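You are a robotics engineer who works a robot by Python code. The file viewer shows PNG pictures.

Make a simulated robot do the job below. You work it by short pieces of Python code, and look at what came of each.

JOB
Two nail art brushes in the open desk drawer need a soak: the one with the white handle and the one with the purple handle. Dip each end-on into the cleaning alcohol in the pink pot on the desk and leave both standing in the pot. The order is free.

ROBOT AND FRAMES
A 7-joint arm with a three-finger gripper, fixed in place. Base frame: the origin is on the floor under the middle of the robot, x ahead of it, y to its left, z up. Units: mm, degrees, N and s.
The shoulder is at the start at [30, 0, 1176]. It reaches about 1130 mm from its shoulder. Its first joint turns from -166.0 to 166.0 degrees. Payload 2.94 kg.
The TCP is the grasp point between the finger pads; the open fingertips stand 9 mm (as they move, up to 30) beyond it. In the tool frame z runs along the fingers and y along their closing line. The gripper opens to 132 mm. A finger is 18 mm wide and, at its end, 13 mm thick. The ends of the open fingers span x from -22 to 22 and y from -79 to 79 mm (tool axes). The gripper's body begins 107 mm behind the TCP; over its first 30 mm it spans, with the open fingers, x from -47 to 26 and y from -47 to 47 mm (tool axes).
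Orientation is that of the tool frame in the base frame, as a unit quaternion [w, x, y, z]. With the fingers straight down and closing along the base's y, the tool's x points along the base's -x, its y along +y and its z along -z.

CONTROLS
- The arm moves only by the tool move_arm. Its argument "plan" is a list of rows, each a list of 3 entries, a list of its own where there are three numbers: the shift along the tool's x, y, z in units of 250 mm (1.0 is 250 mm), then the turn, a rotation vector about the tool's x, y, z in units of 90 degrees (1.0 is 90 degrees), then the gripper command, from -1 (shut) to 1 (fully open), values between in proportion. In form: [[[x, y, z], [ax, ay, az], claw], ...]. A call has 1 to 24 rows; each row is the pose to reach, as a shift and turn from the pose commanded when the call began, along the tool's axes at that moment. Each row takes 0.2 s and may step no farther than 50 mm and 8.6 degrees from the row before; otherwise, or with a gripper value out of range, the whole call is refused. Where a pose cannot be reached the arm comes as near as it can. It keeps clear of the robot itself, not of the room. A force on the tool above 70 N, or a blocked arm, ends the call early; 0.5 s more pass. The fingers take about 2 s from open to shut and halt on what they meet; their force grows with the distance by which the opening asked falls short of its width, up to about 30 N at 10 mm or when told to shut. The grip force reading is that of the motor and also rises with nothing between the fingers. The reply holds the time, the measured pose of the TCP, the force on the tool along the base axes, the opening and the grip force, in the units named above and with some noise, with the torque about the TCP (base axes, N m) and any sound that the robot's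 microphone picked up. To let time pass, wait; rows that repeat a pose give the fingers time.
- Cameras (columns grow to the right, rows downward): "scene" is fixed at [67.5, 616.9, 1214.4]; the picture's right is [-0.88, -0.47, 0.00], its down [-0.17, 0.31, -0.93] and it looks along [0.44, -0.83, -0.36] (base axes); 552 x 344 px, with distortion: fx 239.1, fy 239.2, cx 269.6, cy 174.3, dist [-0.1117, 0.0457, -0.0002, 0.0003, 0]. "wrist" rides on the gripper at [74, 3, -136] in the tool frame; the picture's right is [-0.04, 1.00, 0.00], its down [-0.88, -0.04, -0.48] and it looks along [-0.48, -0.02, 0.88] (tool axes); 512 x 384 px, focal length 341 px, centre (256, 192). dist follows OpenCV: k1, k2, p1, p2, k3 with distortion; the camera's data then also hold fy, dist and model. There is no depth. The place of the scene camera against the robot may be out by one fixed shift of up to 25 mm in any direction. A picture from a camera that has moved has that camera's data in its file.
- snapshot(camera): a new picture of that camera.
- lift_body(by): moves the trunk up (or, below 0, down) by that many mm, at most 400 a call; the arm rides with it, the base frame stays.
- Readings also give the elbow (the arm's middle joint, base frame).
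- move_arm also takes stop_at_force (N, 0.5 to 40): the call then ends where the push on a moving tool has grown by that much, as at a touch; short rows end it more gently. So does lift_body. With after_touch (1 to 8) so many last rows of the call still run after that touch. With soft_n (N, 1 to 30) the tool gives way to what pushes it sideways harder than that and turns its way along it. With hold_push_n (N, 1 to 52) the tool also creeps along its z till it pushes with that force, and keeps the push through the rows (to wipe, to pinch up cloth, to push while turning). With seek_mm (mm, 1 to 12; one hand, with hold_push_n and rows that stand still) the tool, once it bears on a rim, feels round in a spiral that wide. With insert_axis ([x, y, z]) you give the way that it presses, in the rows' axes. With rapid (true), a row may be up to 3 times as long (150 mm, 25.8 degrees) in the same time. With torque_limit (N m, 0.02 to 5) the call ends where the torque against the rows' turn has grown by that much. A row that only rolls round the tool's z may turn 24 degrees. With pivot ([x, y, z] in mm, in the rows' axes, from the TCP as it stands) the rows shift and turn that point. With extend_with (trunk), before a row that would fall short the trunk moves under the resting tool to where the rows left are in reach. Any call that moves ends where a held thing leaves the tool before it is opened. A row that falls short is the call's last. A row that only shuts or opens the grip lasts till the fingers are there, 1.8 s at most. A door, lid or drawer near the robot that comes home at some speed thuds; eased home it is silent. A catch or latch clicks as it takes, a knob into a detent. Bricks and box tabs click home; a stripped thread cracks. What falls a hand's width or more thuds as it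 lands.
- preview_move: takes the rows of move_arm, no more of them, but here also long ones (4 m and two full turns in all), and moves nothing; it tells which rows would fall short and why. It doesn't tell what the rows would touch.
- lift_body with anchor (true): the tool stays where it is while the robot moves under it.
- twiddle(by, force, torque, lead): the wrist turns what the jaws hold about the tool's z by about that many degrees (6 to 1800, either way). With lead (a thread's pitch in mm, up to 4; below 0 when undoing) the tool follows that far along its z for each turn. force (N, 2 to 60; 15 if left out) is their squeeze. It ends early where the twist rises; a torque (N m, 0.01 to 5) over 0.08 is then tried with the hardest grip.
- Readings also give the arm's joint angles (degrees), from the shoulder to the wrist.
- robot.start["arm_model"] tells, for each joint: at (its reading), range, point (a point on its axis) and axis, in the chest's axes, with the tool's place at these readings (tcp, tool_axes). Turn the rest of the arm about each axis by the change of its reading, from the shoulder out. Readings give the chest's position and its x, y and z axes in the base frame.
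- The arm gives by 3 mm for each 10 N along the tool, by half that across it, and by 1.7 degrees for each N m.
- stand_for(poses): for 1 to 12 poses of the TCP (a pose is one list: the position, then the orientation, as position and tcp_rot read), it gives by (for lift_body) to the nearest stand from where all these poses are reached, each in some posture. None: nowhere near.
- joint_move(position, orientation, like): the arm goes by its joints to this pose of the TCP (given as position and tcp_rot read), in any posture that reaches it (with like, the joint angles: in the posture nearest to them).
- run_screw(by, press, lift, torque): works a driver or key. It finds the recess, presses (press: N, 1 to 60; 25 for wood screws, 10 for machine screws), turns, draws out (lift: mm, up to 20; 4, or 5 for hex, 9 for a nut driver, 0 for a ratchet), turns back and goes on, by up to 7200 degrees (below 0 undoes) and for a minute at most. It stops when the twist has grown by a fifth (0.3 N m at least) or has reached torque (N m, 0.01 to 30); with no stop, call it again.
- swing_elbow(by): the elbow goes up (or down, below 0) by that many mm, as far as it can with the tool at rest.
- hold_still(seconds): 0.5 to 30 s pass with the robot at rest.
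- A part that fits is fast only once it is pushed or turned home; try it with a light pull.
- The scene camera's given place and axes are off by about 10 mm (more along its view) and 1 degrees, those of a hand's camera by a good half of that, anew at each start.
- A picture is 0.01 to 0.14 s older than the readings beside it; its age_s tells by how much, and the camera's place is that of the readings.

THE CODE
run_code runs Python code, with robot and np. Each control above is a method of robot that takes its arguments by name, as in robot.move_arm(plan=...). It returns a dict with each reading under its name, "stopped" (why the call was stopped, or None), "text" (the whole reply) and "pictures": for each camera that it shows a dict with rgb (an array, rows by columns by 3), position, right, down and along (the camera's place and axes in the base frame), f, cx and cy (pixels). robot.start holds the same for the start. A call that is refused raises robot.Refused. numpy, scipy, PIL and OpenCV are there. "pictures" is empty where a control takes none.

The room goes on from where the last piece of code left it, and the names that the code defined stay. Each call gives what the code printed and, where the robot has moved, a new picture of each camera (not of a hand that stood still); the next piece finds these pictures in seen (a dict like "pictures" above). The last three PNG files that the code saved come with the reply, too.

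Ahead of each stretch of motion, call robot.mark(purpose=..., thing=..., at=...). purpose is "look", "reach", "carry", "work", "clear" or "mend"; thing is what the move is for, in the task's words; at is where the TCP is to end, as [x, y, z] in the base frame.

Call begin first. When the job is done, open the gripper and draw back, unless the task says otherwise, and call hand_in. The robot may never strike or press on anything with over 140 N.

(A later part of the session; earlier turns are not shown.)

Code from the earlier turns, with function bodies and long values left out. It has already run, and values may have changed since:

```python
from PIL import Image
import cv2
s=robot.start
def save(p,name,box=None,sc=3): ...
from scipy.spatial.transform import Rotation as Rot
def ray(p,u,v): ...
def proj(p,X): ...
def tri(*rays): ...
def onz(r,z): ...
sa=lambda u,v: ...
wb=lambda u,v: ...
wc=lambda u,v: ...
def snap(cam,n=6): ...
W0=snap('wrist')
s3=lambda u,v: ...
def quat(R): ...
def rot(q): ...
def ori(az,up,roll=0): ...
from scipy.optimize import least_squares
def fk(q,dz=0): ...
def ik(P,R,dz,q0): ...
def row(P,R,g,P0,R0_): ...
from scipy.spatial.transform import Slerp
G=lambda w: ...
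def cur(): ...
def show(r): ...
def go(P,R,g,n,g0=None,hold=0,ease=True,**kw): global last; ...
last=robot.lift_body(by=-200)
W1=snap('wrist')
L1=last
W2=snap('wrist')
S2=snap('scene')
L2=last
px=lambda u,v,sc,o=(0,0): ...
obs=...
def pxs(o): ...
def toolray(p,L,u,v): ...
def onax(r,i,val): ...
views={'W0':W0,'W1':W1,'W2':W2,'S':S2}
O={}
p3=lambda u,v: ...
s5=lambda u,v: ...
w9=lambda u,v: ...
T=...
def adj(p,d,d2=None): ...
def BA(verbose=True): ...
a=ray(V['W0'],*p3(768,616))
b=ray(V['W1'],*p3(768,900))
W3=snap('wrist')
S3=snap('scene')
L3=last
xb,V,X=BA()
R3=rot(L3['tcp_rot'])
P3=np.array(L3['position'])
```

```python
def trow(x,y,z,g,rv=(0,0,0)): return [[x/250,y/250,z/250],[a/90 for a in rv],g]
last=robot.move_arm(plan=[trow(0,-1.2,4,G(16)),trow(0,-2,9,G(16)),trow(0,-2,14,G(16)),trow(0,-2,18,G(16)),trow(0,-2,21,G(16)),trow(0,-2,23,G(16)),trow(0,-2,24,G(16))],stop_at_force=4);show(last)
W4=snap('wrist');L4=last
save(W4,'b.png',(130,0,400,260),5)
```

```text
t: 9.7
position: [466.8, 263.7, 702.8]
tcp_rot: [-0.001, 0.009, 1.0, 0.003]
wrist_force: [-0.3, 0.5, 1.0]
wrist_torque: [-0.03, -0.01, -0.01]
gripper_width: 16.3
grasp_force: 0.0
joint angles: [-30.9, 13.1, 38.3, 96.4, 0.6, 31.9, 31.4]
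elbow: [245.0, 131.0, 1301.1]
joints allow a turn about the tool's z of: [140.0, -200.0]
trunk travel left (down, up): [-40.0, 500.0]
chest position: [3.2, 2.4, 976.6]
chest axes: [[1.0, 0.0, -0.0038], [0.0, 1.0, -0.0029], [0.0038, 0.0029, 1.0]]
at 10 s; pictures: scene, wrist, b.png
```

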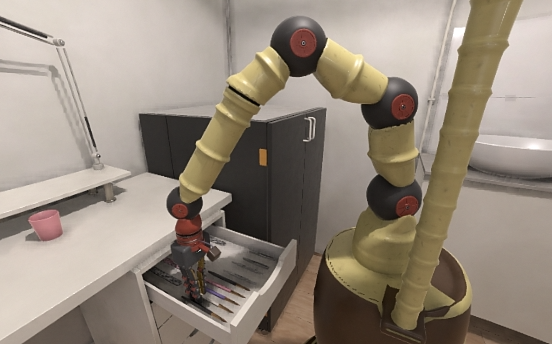

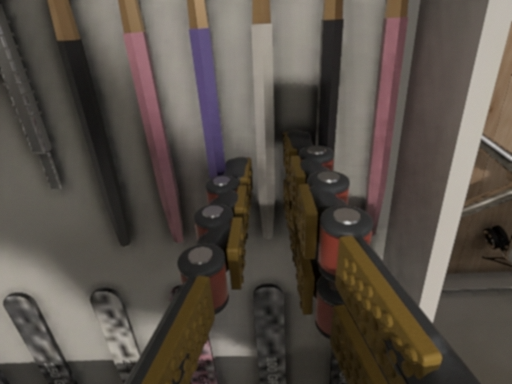

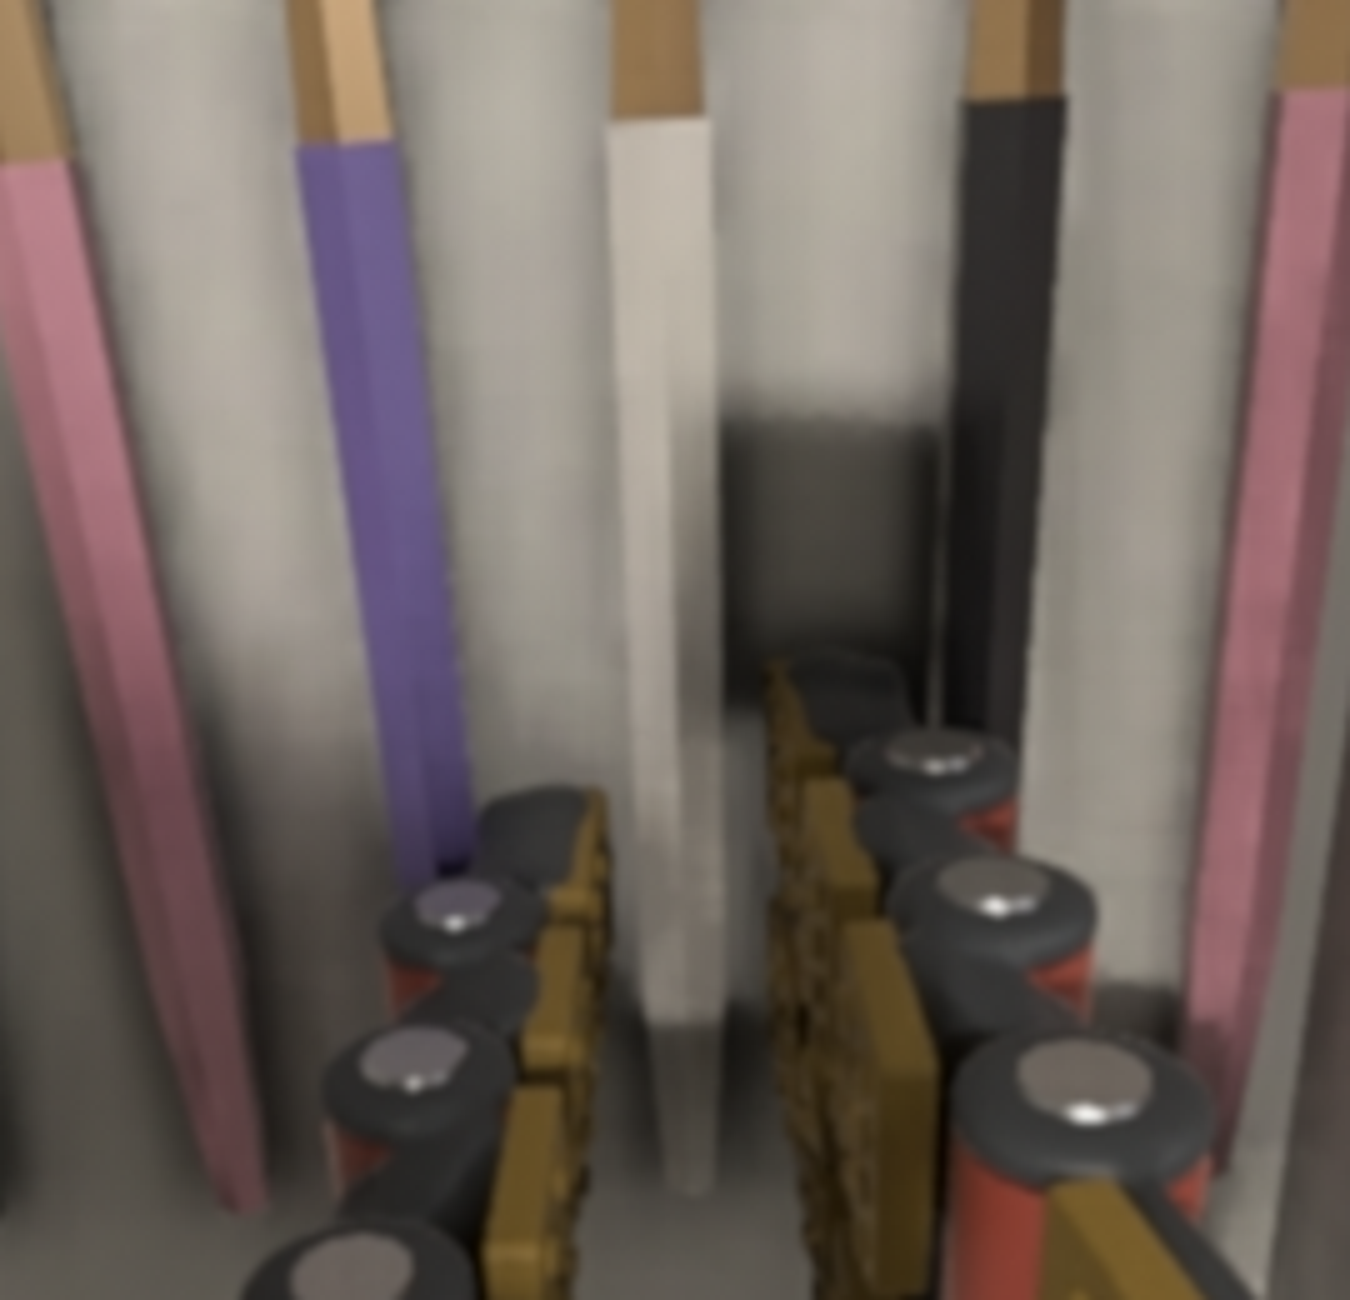

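```python
last=robot.move_arm(plan=[trow(0,0,z,G(16)) for z in np.arange(0.6,5.5,0.6)],stop_at_force=2.5);show(last);print(last['stopped'])
```

```text
t: 10.8
position: [466.6, 264.1, 702.9]
tcp_rot: [-0.001, 0.009, 1.0, 0.003]
wrist_force: [0.1, 0.4, 0.0]
wrist_torque: [0.02, 0.01, 0.01]
gripper_width: 16.3
grasp_force: 0.0
joint angles: [-30.9, 13.1, 38.3, 96.4, 0.6, 32.0, 31.5]
elbow: [245.0, 131.0, 1301.1]
joints allow a turn about the tool's z of: [140.0, -200.0]
trunk travel left (down, up): [-41.0, 499.0]
chest position: [3.3, 2.4, 976.6]
chest axes: [[1.0, 0.0, -0.0039], [0.0, 1.0, -0.003], [0.0039, 0.003, 1.0]]
stopped in row 3: the force on the tool changed by as much as was asked; the commanded pose now lies on the row's line, as far along as the tool got
stopped in row 3: the force on the tool changed by as much as was asked; the commanded pose now lies on the row's line, as far along as the tool got
at 11 s; pictures: scene, wrist
```

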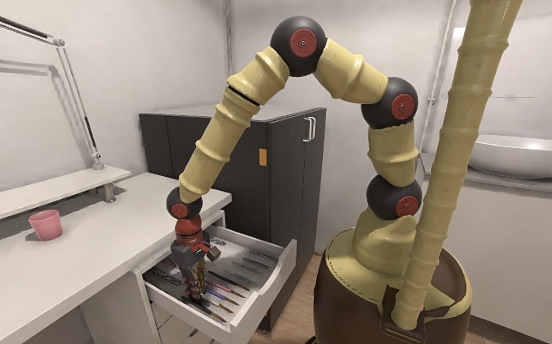

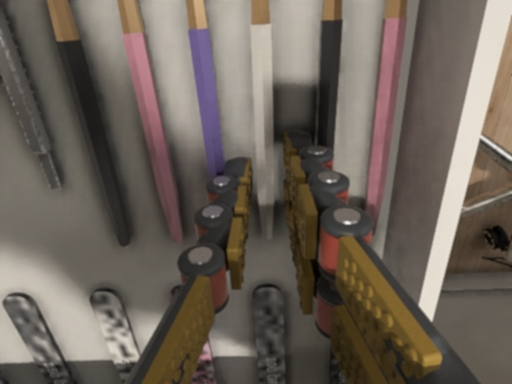

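```python
last=robot.move_arm(plan=[trow(0,0,z,G(1.5)) for z in (0.1,0.3,0.5,0.6,0.6)]);show(last)
W5=snap('wrist');L5=last
save(W5,'b.png',(130,0,400,260),5)
```

```text
t: 12.6
position: [467.0, 263.7, 702.9]
tcp_rot: [-0.001, 0.009, 1.0, 0.002]
wrist_force: [-0.5, -0.5, 1.3]
wrist_torque: [-0.02, 0.04, 0.0]
gripper_width: 8.7
grasp_force: 29.7
joint angles: [-30.9, 13.2, 38.3, 96.3, 0.5, 32.1, 31.5]
elbow: [245.0, 131.0, 1301.1]
joints allow a turn about the tool's z of: [140.0, -200.0]
trunk travel left (down, up): [-41.0, 499.0]
chest position: [3.2, 2.3, 976.6]
chest axes: [[1.0, 0.0, -0.0038], [0.0, 1.0, -0.0029], [0.0038, 0.0029, 1.0]]
at 13 s; pictures: scene, wrist, b.png
```

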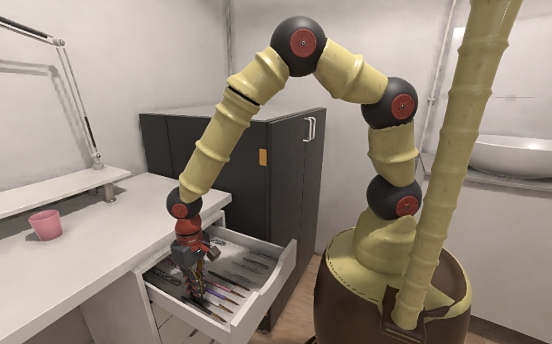

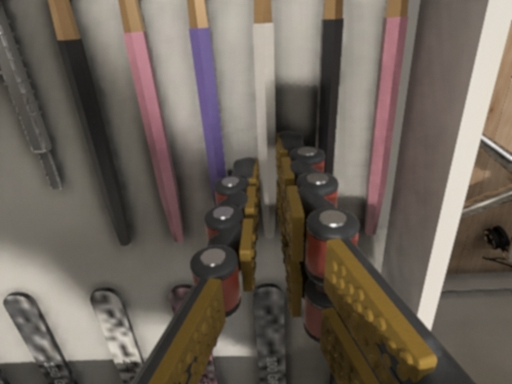

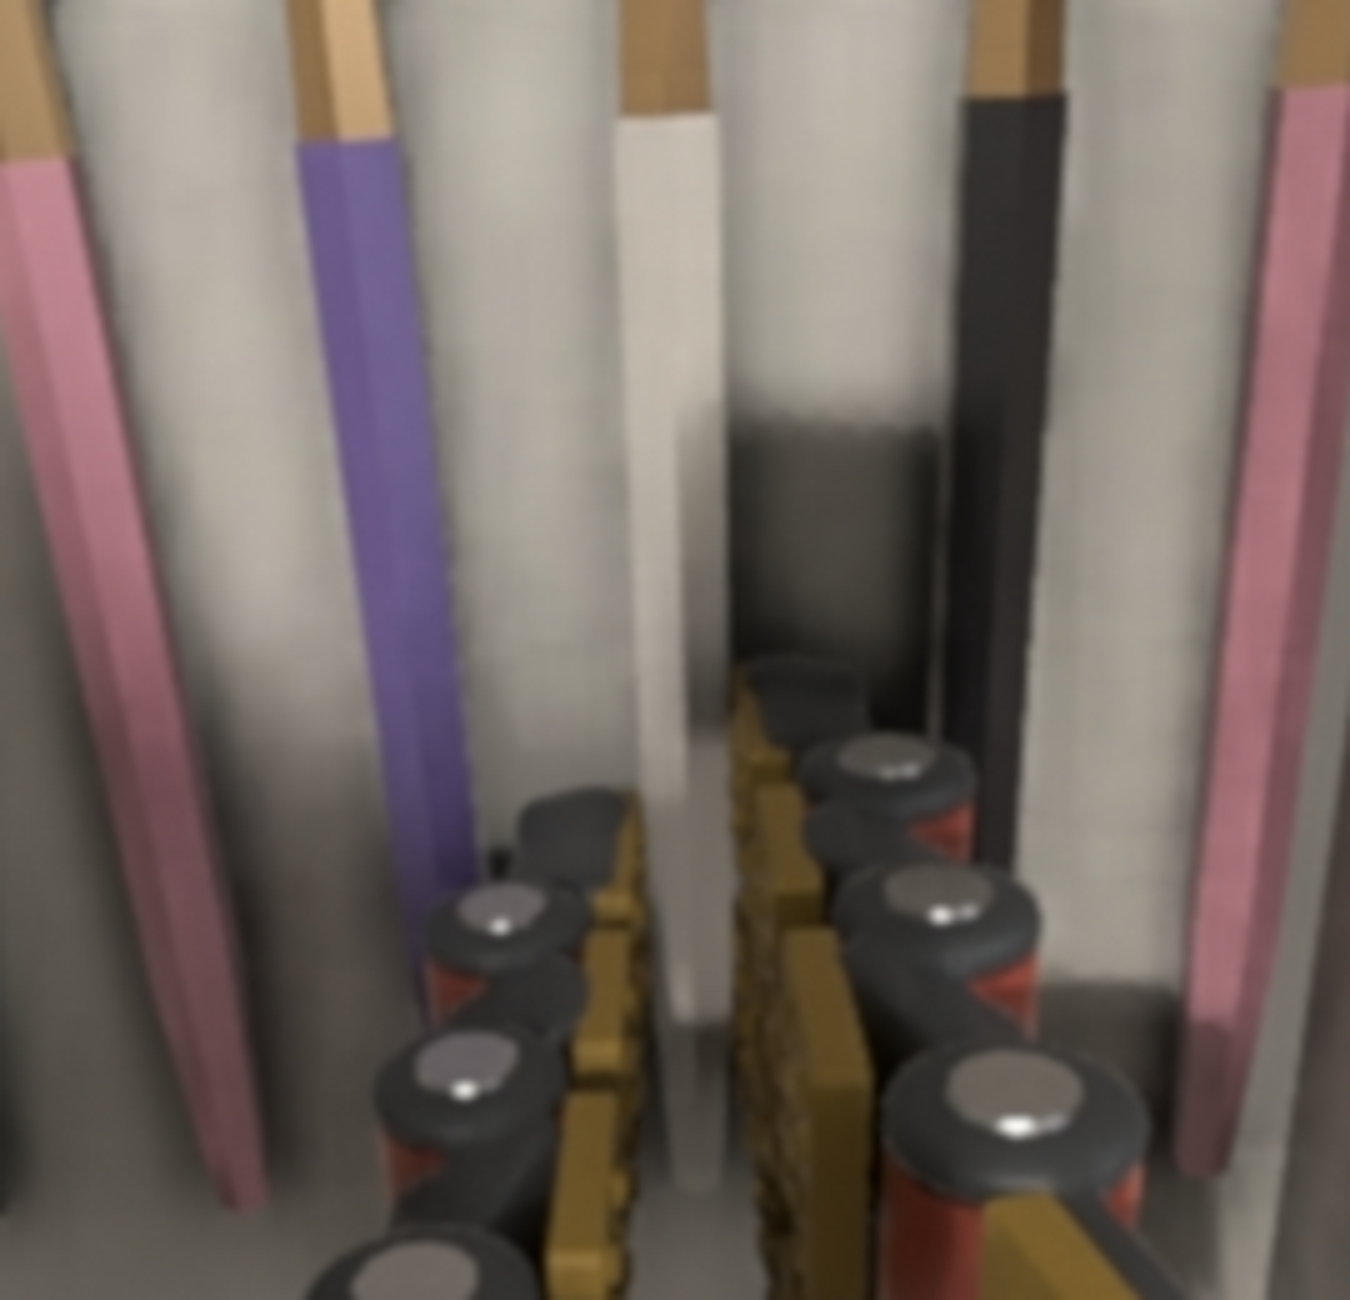

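```python
from scipy.interpolate import PchipInterpolator
def path_rows(wps,g,n=None,vmax=40,amax=7):
    Pc,Rc=cur()
    K=np.array([np.zeros(6)]+[np.r_[np.array(P)-Pc,np.degrees((Rc.inv()*R).as_rotvec())] for P,R in wps])
    cost=lambda D:np.hypot(np.linalg.norm(D[:,:3],axis=1)/vmax,np.linalg.norm(D[:,3:],axis=1)/amax)
    t=np.r_[0,np.cumsum(cost(np.diff(K,axis=0)))];f=PchipInterpolator(t,K)
    tt=np.linspace(0,t[-1],500);c=np.r_[0,np.cumsum(cost(np.diff(f(tt),axis=0)))]
    if n is None: n=min(24,int(np.ceil(c[-1]))+4)
    w=np.minimum(1,np.minimum(np.arange(1,n+1),np.arange(n,0,-1))/4.);u=np.cumsum(w)/w.sum()
    Q=f(np.interp(u*c[-1],c,tt))
    return [row(Pc+q[:3],Rc*Rot.from_rotvec(np.radians(q[3:])),g(ui) if callable(g) else g,Pc,Rc) for q,ui in zip(Q,u)]
def run(rows,**kw):
    global last
    pv=robot.preview_move(plan=rows)['text'];print(len(rows),pv)
    assert 'every row' in pv
    last=robot.move_arm(plan=rows,**kw);show(last)
print('pot base',onz(ray(V['W0'],*px(467,325,14,(250,310))),818),onz(ray(V['S'],*px(590,575,14,(10,195))),818))
Pc,Rc=cur()
print(robot.preview_move(plan=[row(P,R,-1,Pc,Rc) for P,R in [([467,264,800],ori(-1,0)),([560,310,940],ori(0,20)),([740,375,1020],ori(0,50)),([895,414,1045],ori(0,82)),([895,414,945],ori(0,82)),([895,460,930],ori(0,82,28)),([895,370,930],ori(0,82,-28))]])['text'])
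robot.mark(purpose='carry',thing='nail art brush with the white handle',at=[895,414,945])
run(path_rows([([467,264,790],ori(-1,0)),([555,305,935],ori(0,18)),([740,375,1020],ori(0,50))],G(1.5)))
W6=snap('wrist');S6=snap('scene');L6=last
save(W6,'b.png',None,3);save(S6,'c.png',(0,80,240,260),6)
```

```text
pot base [897.3 412.4 818. ] [900.1 408.9 818. ]
every row is in reach
19 every row is in reach
t: 16.8
position: [740.9, 377.8, 1018.6]
tcp_rot: [0.424, 0.0, 0.906, -0.002]
wrist_force: [-0.3, 0.6, 0.6]
wrist_torque: [-0.02, 0.03, -0.01]
gripper_width: 8.7
grasp_force: 30.5
joint angles: [-36.8, 12.3, 30.8, 71.6, -55.5, 34.1, 75.7]
elbow: [214.1, 138.5, 1329.1]
joints allow a turn about the tool's z of: [110.0, -250.0]
trunk travel left (down, up): [-41.0, 499.0]
chest position: [4.5, 3.9, 975.8]
chest axes: [[1.0, 0.0, -0.0045], [0.0, 1.0, -0.0037], [0.0045, 0.0037, 1.0]]
at 17 s; pictures: scene, wrist, b.png, c.png
```

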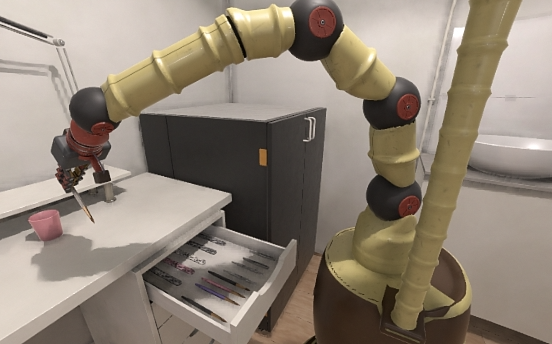

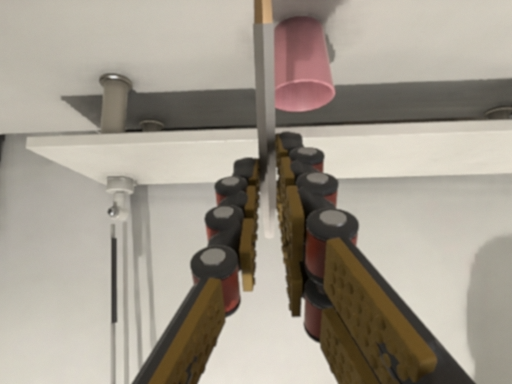

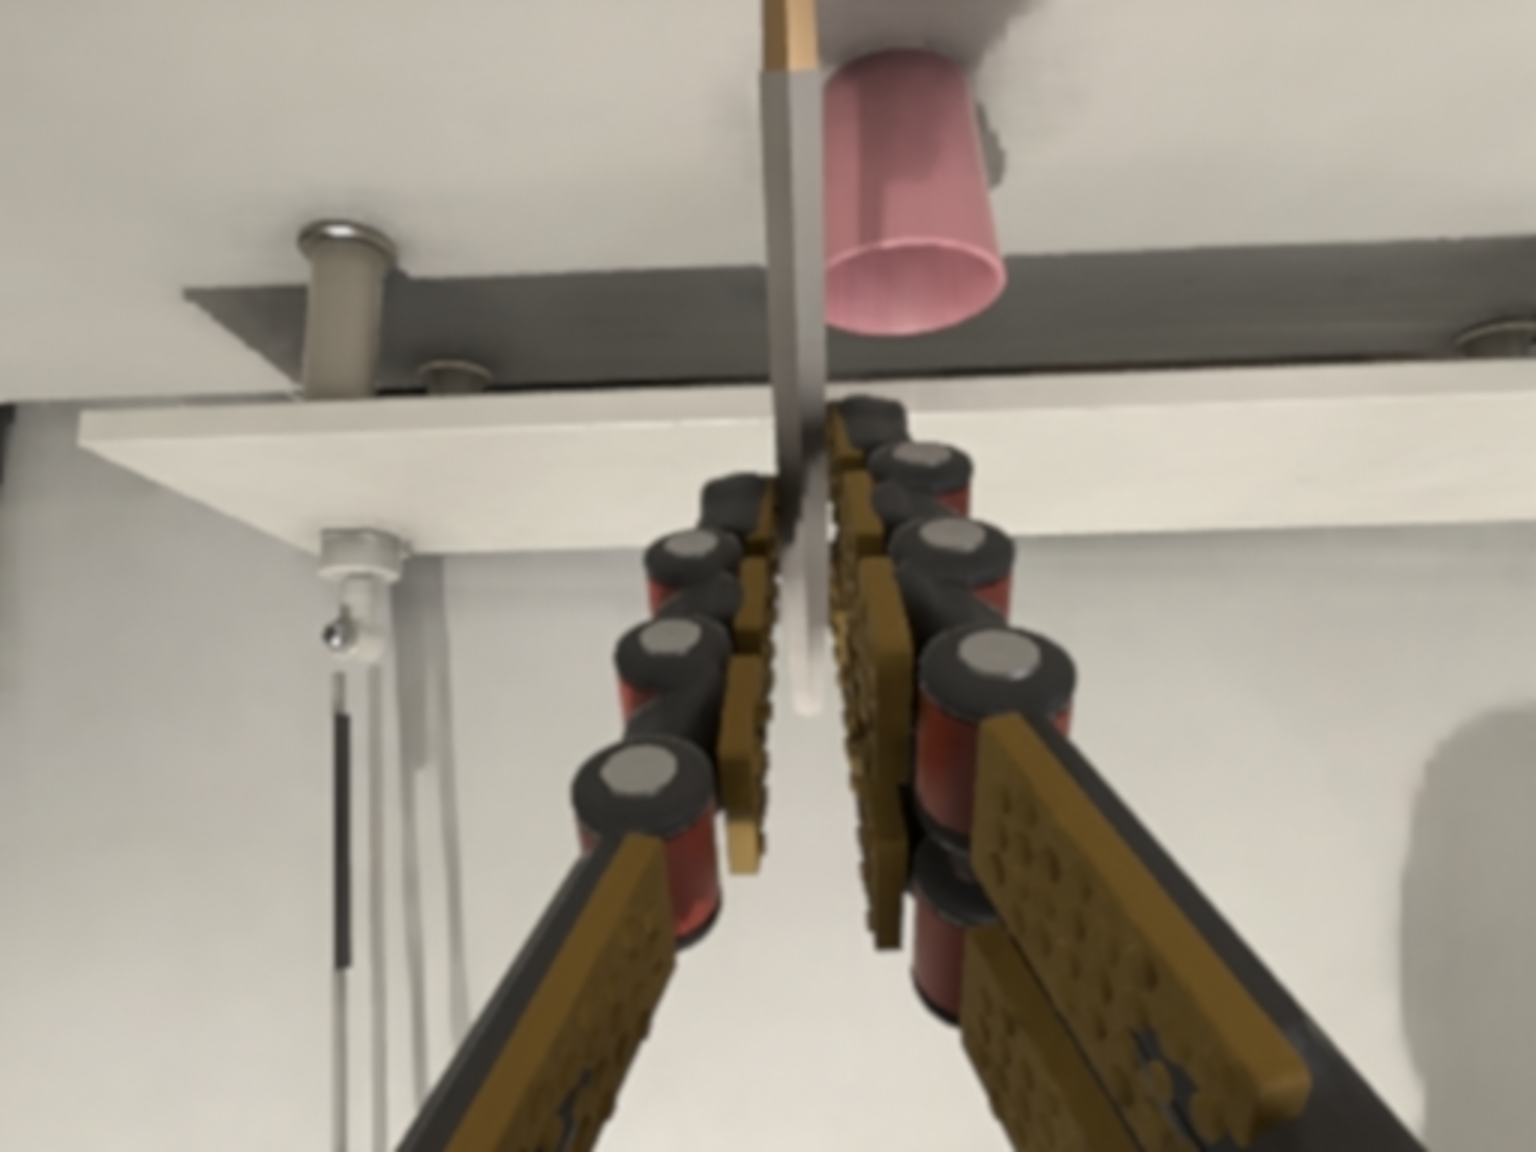

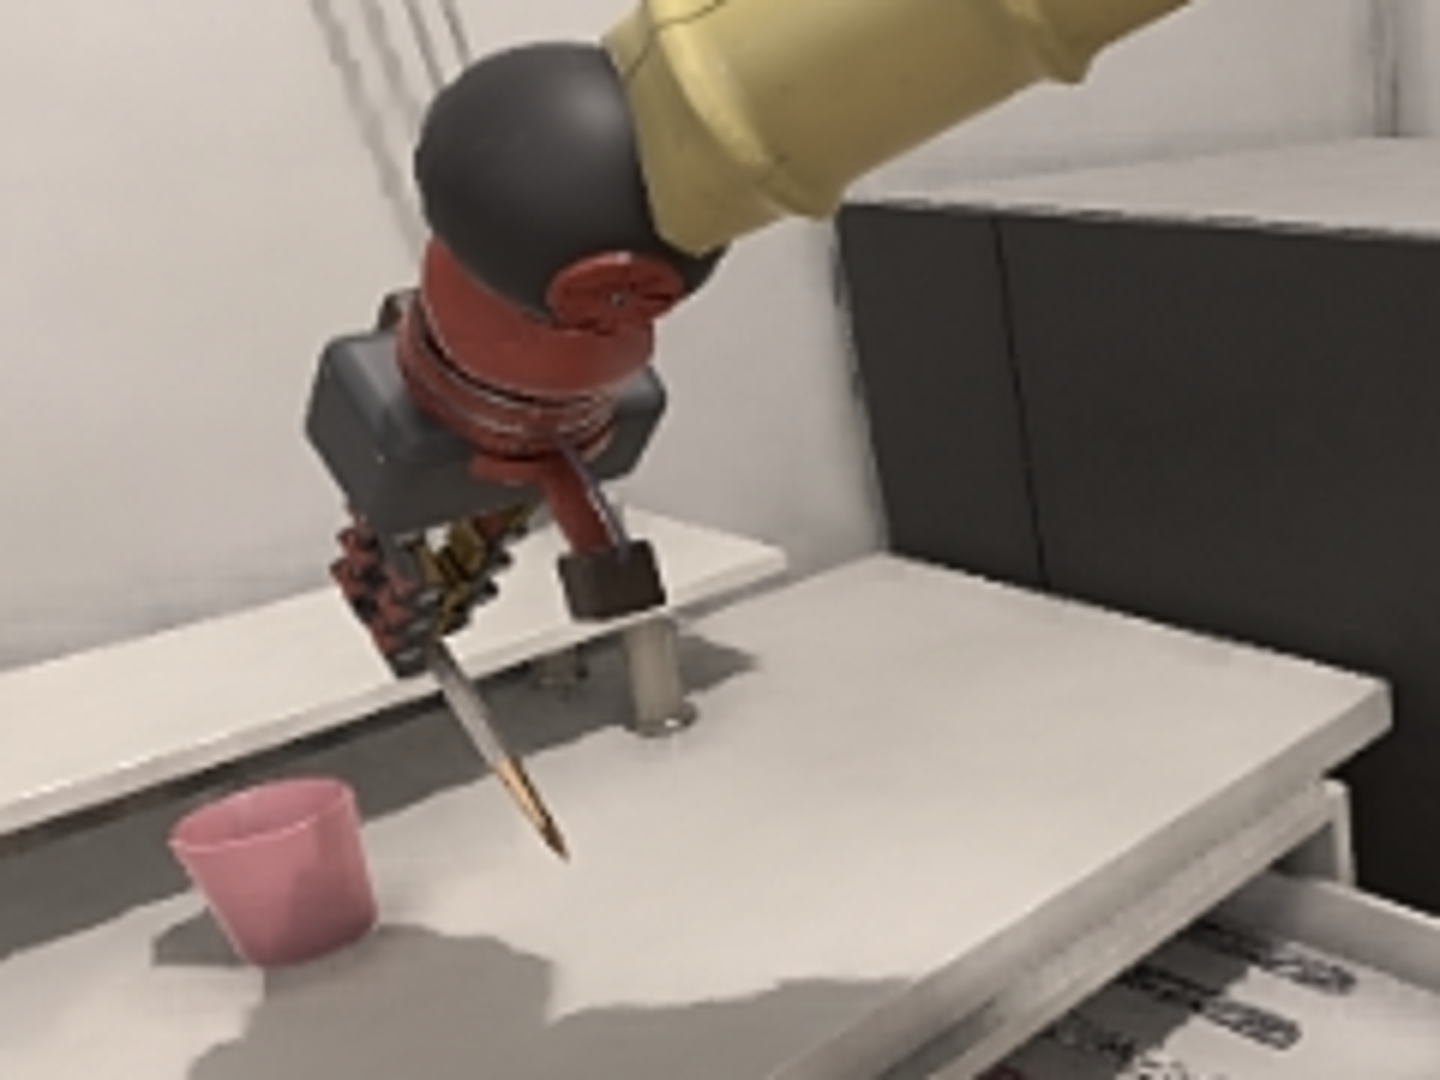

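```python
views['W6']=W6
s6=lambda u,v:px(u,v,6,(0,80))
O['pot rim']['W6']=p3(906,288);O['leg']['W6']=p3(347,246)
O['shelf corner']={'W6':p3(79,444),'S':s6(786,552)}
T+= [('S',L6,s6(569,861),lambda z:[119.8,0,26]),('S',L6,s6(507,763),lambda z:[70.4,0,26])]
xb,V,X=BA(False)
print(np.round(xb[:13],2).tolist())
for n in('pot rim','leg','shelf corner','purple ferr','purple end','purple tip'): print(n,X[n],[np.round(proj(V[v],X[n])[0]-uv,1).tolist() for v,uv in O[n].items()])
th=np.linspace(0,2*np.pi,720)
circ=lambda c,r,z:np.stack([c[0]+r*np.cos(th),c[1]+r*np.sin(th),z+0*th],1)
w14=lambda u,v:px(u,v,14,(250,310));s14=lambda u,v:px(u,v,14,(10,195))
rim=[('W6',p3(*a)) for a in[(1006,276),(900,337),(905,237),(970,319),(840,327),(840,255),(975,247)]]+[('W0',w14(*a)) for a in[(243,785),(750,775),(505,950),(490,598)]]+[('S',s14(*a)) for a in[(253,352),(688,240),(580,200),(350,380)]]
base=[('W6',p3(*a)) for a in[(900,47),(850,60),(827,84),(945,56),(967,78)]]+[('W0',w14(*a)) for a in[(467,197),(300,290),(630,280)]]+[('S',s14(*a)) for a in[(742,530),(500,645),(640,610)]]
def fp(q):
    return [np.min(np.linalg.norm(proj(V[v],circ(q,q[2],q[3]))-uv,axis=1)) for v,uv in rim]+[np.min(np.linalg.norm(proj(V[v],circ(q,q[4],q[5]))-uv,axis=1)) for v,uv in base]
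r=least_squares(fp,[897,412,32,888,24,818],diff_step=1e-4);pot=r.x;print(pot,r.fun)
print('shelf front',onz(ray(V['W6'],*p3(1000,409)),X['shelf corner'][2]),onz(ray(V['W6'],*p3(700,422)),X['shelf corner'][2]))
im=cv2.resize(W6['rgb'].astype(np.uint8)[0:140,220:380],None,fx=7,fy=7,interpolation=cv2.INTER_CUBIC)
for c in(circ(pot,pot[2],pot[3]),circ(pot,pot[4],pot[5])):
    for u,v in proj(V['W6'],c)[::10]: cv2.circle(im,(int((u+.5-220)*7),int((v+.5)*7)),1,(0,255,0),-1)
Image.fromarray(im).save('a.png')
```

```text
[-4.78, -2.72, 0.47, -0.02, -0.55, -0.51, 7.09, -11.69, 0.56, 0.37, 0.45, 0.0, 29.67]
pot rim [896.1 413.2 889.6] [[-0.1, 0.2], [0.1, 0.0], [0.1, -0.1]]
leg [969.6 192.5 825.2] [[0.3, 0.3], [0.3, 0.4], [-0.1, 0.0]]
shelf corner [980.   81.  903.9] [[0.0, -0.1], [-0.1, -0.2]]
purple ferr [397.  237.8 677.5] [[-0.4, -0.1], [0.4, 0.1], [-0.5, 0.0], [-0.3, -0.1], [0.2, -0.1]]
purple end [507.  239.4 676. ] [[0.1, 0.2], [-0.1, 0.2], [0.1, -0.1], [0.2, 0.1]]
purple tip [347.3 236.8 676.1] [[0.2, 0.1], [-0.2, -0.1], [0.0, 0.1]]
[895.5 412.3  33.  891.   24.6 820.6] [0.7 0.8 0.5 0.2 0.5 0.3 0.4 0.7 0.4 0.5 1.4 0.  0.5 0.4 0.8 0.2 0.3 0.3
 0.4 0.  0.7 0.3 0.6 0.4 0.1 0.1]
shelf front [972.  456.6 903.9] [976.4 337.9 903.9]
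at 17 s; pictures: a.png
```

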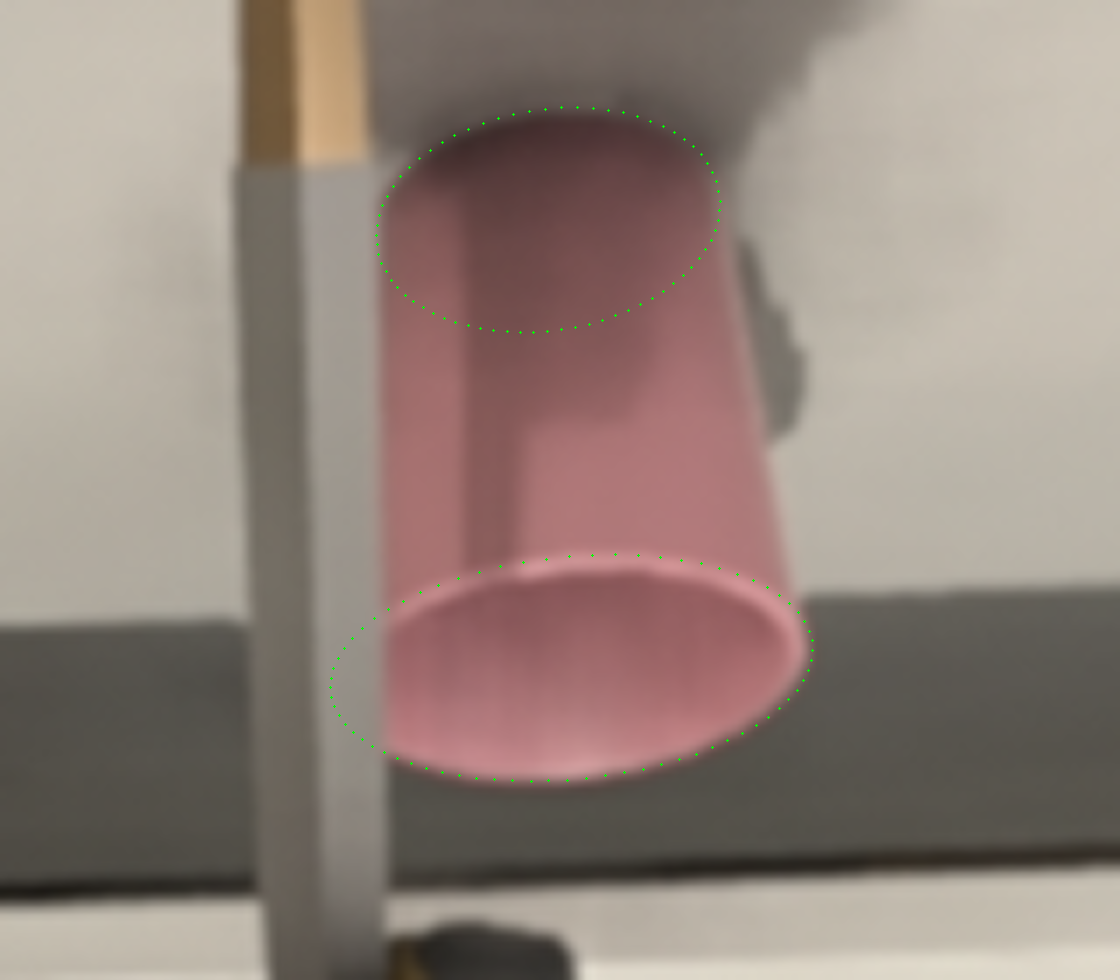

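```python
TIP=np.array([119.8,0,26])
def tp(t,R): return np.array(t,float)-R.apply(TIP),R
def tips(rows):
    Pc,Rc=cur()
    return np.array([Pc+Rc.apply(np.array(r[0])*250)+(Rc*Rot.from_rotvec(np.array(r[1])*np.pi/2)).apply(TIP) for r in rows])
rows=path_rows([tp([800,398,932],ori(0,70)),tp([888,411,928],ori(0,83)),tp([896,413,892],ori(0,85)),tp([896,414,842],ori(0,85))],G(1.5),n=20)
print(tips(rows))
run(rows)
W7=snap('wrist');S7=snap('scene');L7=last
print('tip',cur()[0]+cur()[1].apply(TIP))
save(W7,'b.png',None,3);save(S7,'c.png',(0,140,160,260),8)
```

```text
[[687.6 378.2 911.2]
 [694.7 379.6 913.7]
 [705.6 381.7 917.3]
 [720.5 384.4 921.7]
 [735.9 387.2 925.6]
 [751.8 390.  928.8]
 [768.1 392.8 931. ]
 [784.9 395.6 932.1]
 [802.  398.3 931.9]
 [819.6 400.9 931.2]
 [837.6 403.5 930.6]
 [855.7 406.  930. ]
 [873.6 408.6 929.3]
 [889.4 411.3 926.9]
 [894.4 412.4 909.5]
 [896.  413.  890.5]
 [896.  413.6 871.1]
 [896.  413.9 856.5]
 [896.  414.  846.8]
 [896.  414.  842. ]]
20 every row is in reach
t: 21.2
position: [880.0, 413.5, 965.5]
tcp_rot: [0.674, 0.0, 0.739, 0.0]
wrist_force: [0.1, -0.3, 0.5]
wrist_torque: [0.01, 0.02, 0.03]
gripper_width: 8.7
grasp_force: 29.9
joint angles: [-35.3, 27.6, 54.3, 38.2, -119.9, 41.8, 131.3]
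elbow: [301.5, 193.6, 1164.8]
joints allow a turn about the tool's z of: [60.0, -310.0]
trunk travel left (down, up): [-41.0, 499.0]
chest position: [4.7, 4.7, 976.3]
chest axes: [[1.0, 0.0, -0.0054], [0.0, 1.0, -0.0042], [0.0054, 0.0042, 1.0]]
tip [894.9 413.5 843.8]
at 21 s; pictures: scene, wrist, b.png, c.png
```

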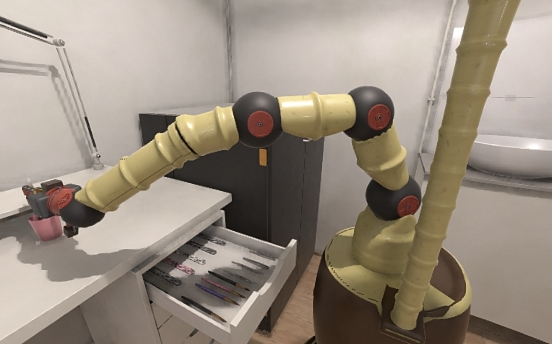

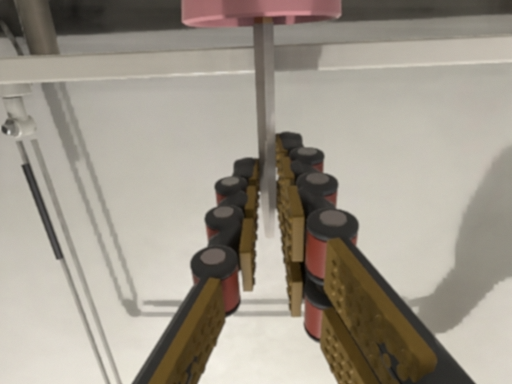

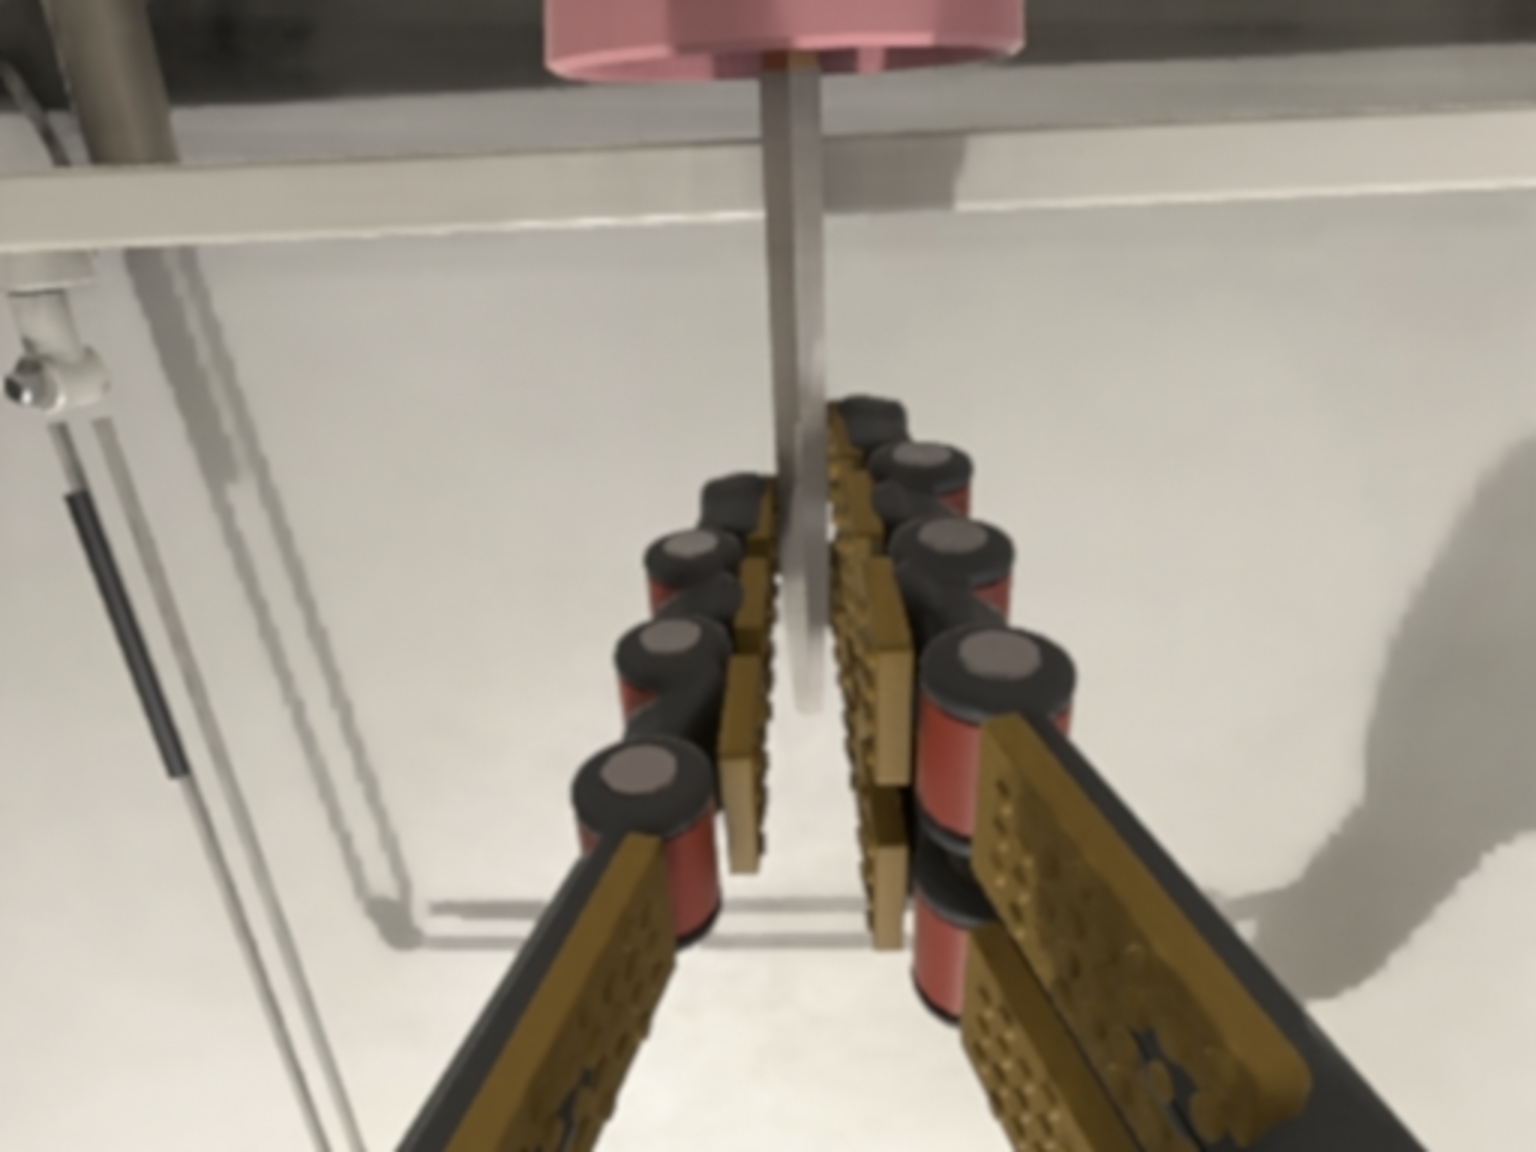

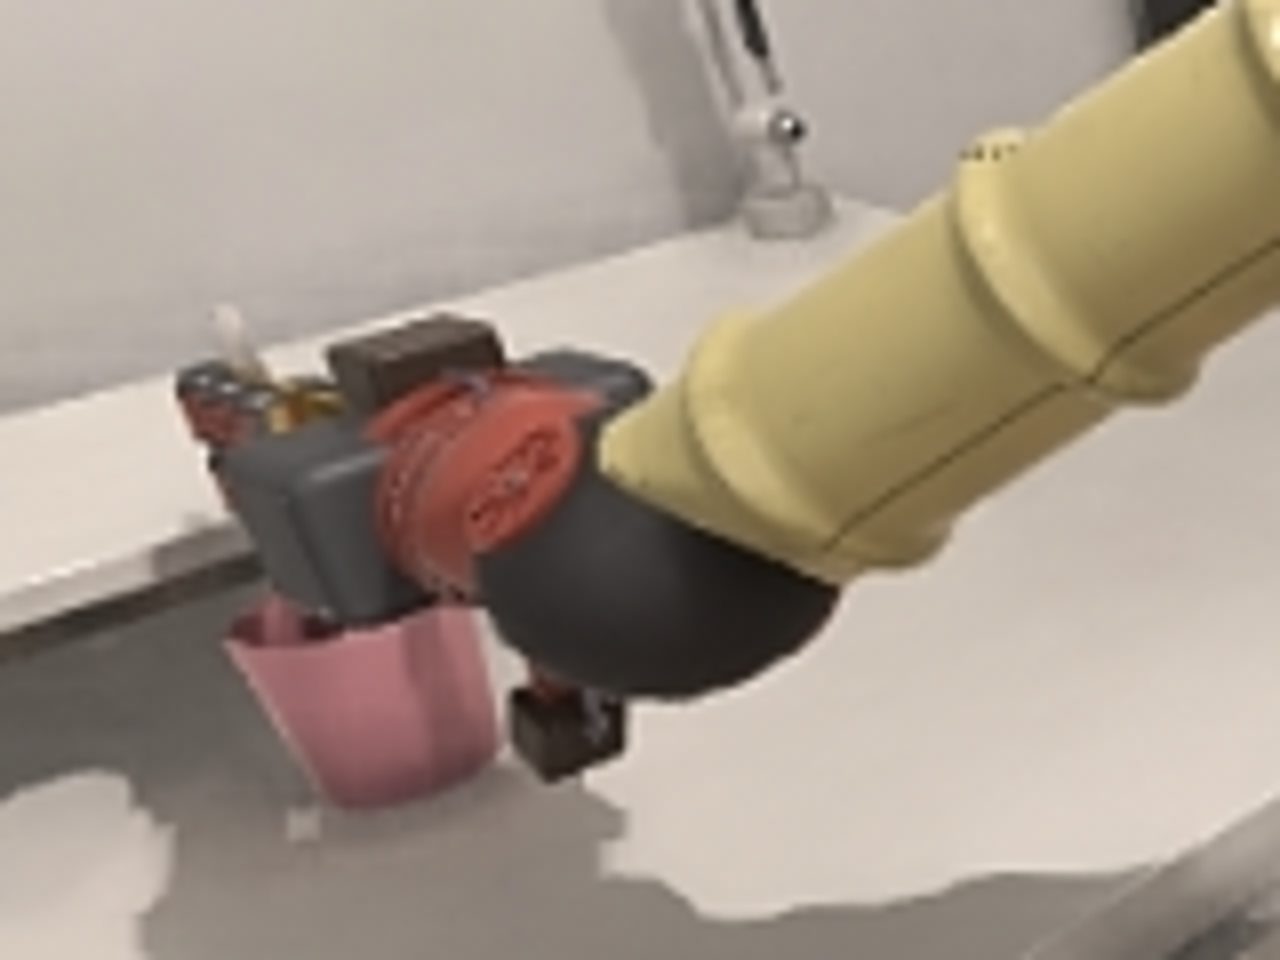

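```python
V['W7']=adj(W7,xb[:6])
rim+=[('W7',p3(*a)) for a in[(545,62),(1024,43),(700,83),(900,72),(700,48),(880,39)]]
r=least_squares(fp,pot,diff_step=1e-4);pot=r.x;print(pot,r.fun)
def tip_rows(t1,R1,g,n):
    Pc,Rc=cur();t0=Pc+Rc.apply(TIP);sl=Slerp([0,1],Rot.concatenate([Rc,R1]));rows=[]
    for i in range(1,n+1):
        t=i/n;u=t*t*(3-2*t);rows.append(row(*tp(t0+(np.array(t1)-t0)*u,sl(u)),g,Pc,Rc))
    return rows
assert np.linalg.norm(pot[:2]-[895.5,412.3])<5
t1=[pot[0]+1,pot[1]+15,826];R1=ori(0,84,28.5)
robot.mark(purpose='carry',thing='nail art brush with the white handle',at=tp(t1,R1)[0].tolist())
run(tip_rows(t1,R1,G(1.5),12),stop_at_force=2)
print(last['stopped'],'tip',cur()[0]+cur()[1].apply(TIP))
W8=snap('wrist');S8=snap('scene');L8=last
save(W8,'b.png',None,3);save(S8,'c.png',(0,140,160,260),8)
```

```text
[893.2 412.1  33.  892.2  24.4 822.2] [1.1 0.7 0.4 0.1 0.7 0.3 0.5 0.9 0.4 0.6 1.2 0.3 0.3 0.2 1.  0.7 0.5 1.
 0.5 0.4 0.2 0.3 0.3 0.2 0.4 0.1 0.7 0.4 0.7 0.2 0.4 0.3]
12 every row is in reach
t: 24.2
position: [879.6, 374.7, 937.5]
tcp_rot: [0.655, 0.165, 0.722, 0.15]
wrist_force: [0.6, 0.1, 0.6]
wrist_torque: [0.1, -0.01, 0.02]
gripper_width: 8.7
grasp_force: 29.3
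joint angles: [-32.7, 23.2, 64.8, 33.5, -123.7, 40.3, 160.5]
elbow: [292.0, 170.8, 1147.6]
joints allow a turn about the tool's z of: [20.0, -340.0]
trunk travel left (down, up): [-41.0, 499.0]
chest position: [4.3, 4.2, 976.3]
chest axes: [[1.0, 0.0, -0.005], [0.0, 1.0, -0.0037], [0.005, 0.0037, 1.0]]
stopped in row 11: the force on the tool changed by as much as was asked; the commanded pose now lies on the row's line, as far along as the tool got
stopped in row 11: the force on the tool changed by as much as was asked; the commanded pose now lies on the row's line, as far along as the tool got tip [895.  426.8 827.6]
at 24 s; pictures: scene, wrist, b.png, c.png
```

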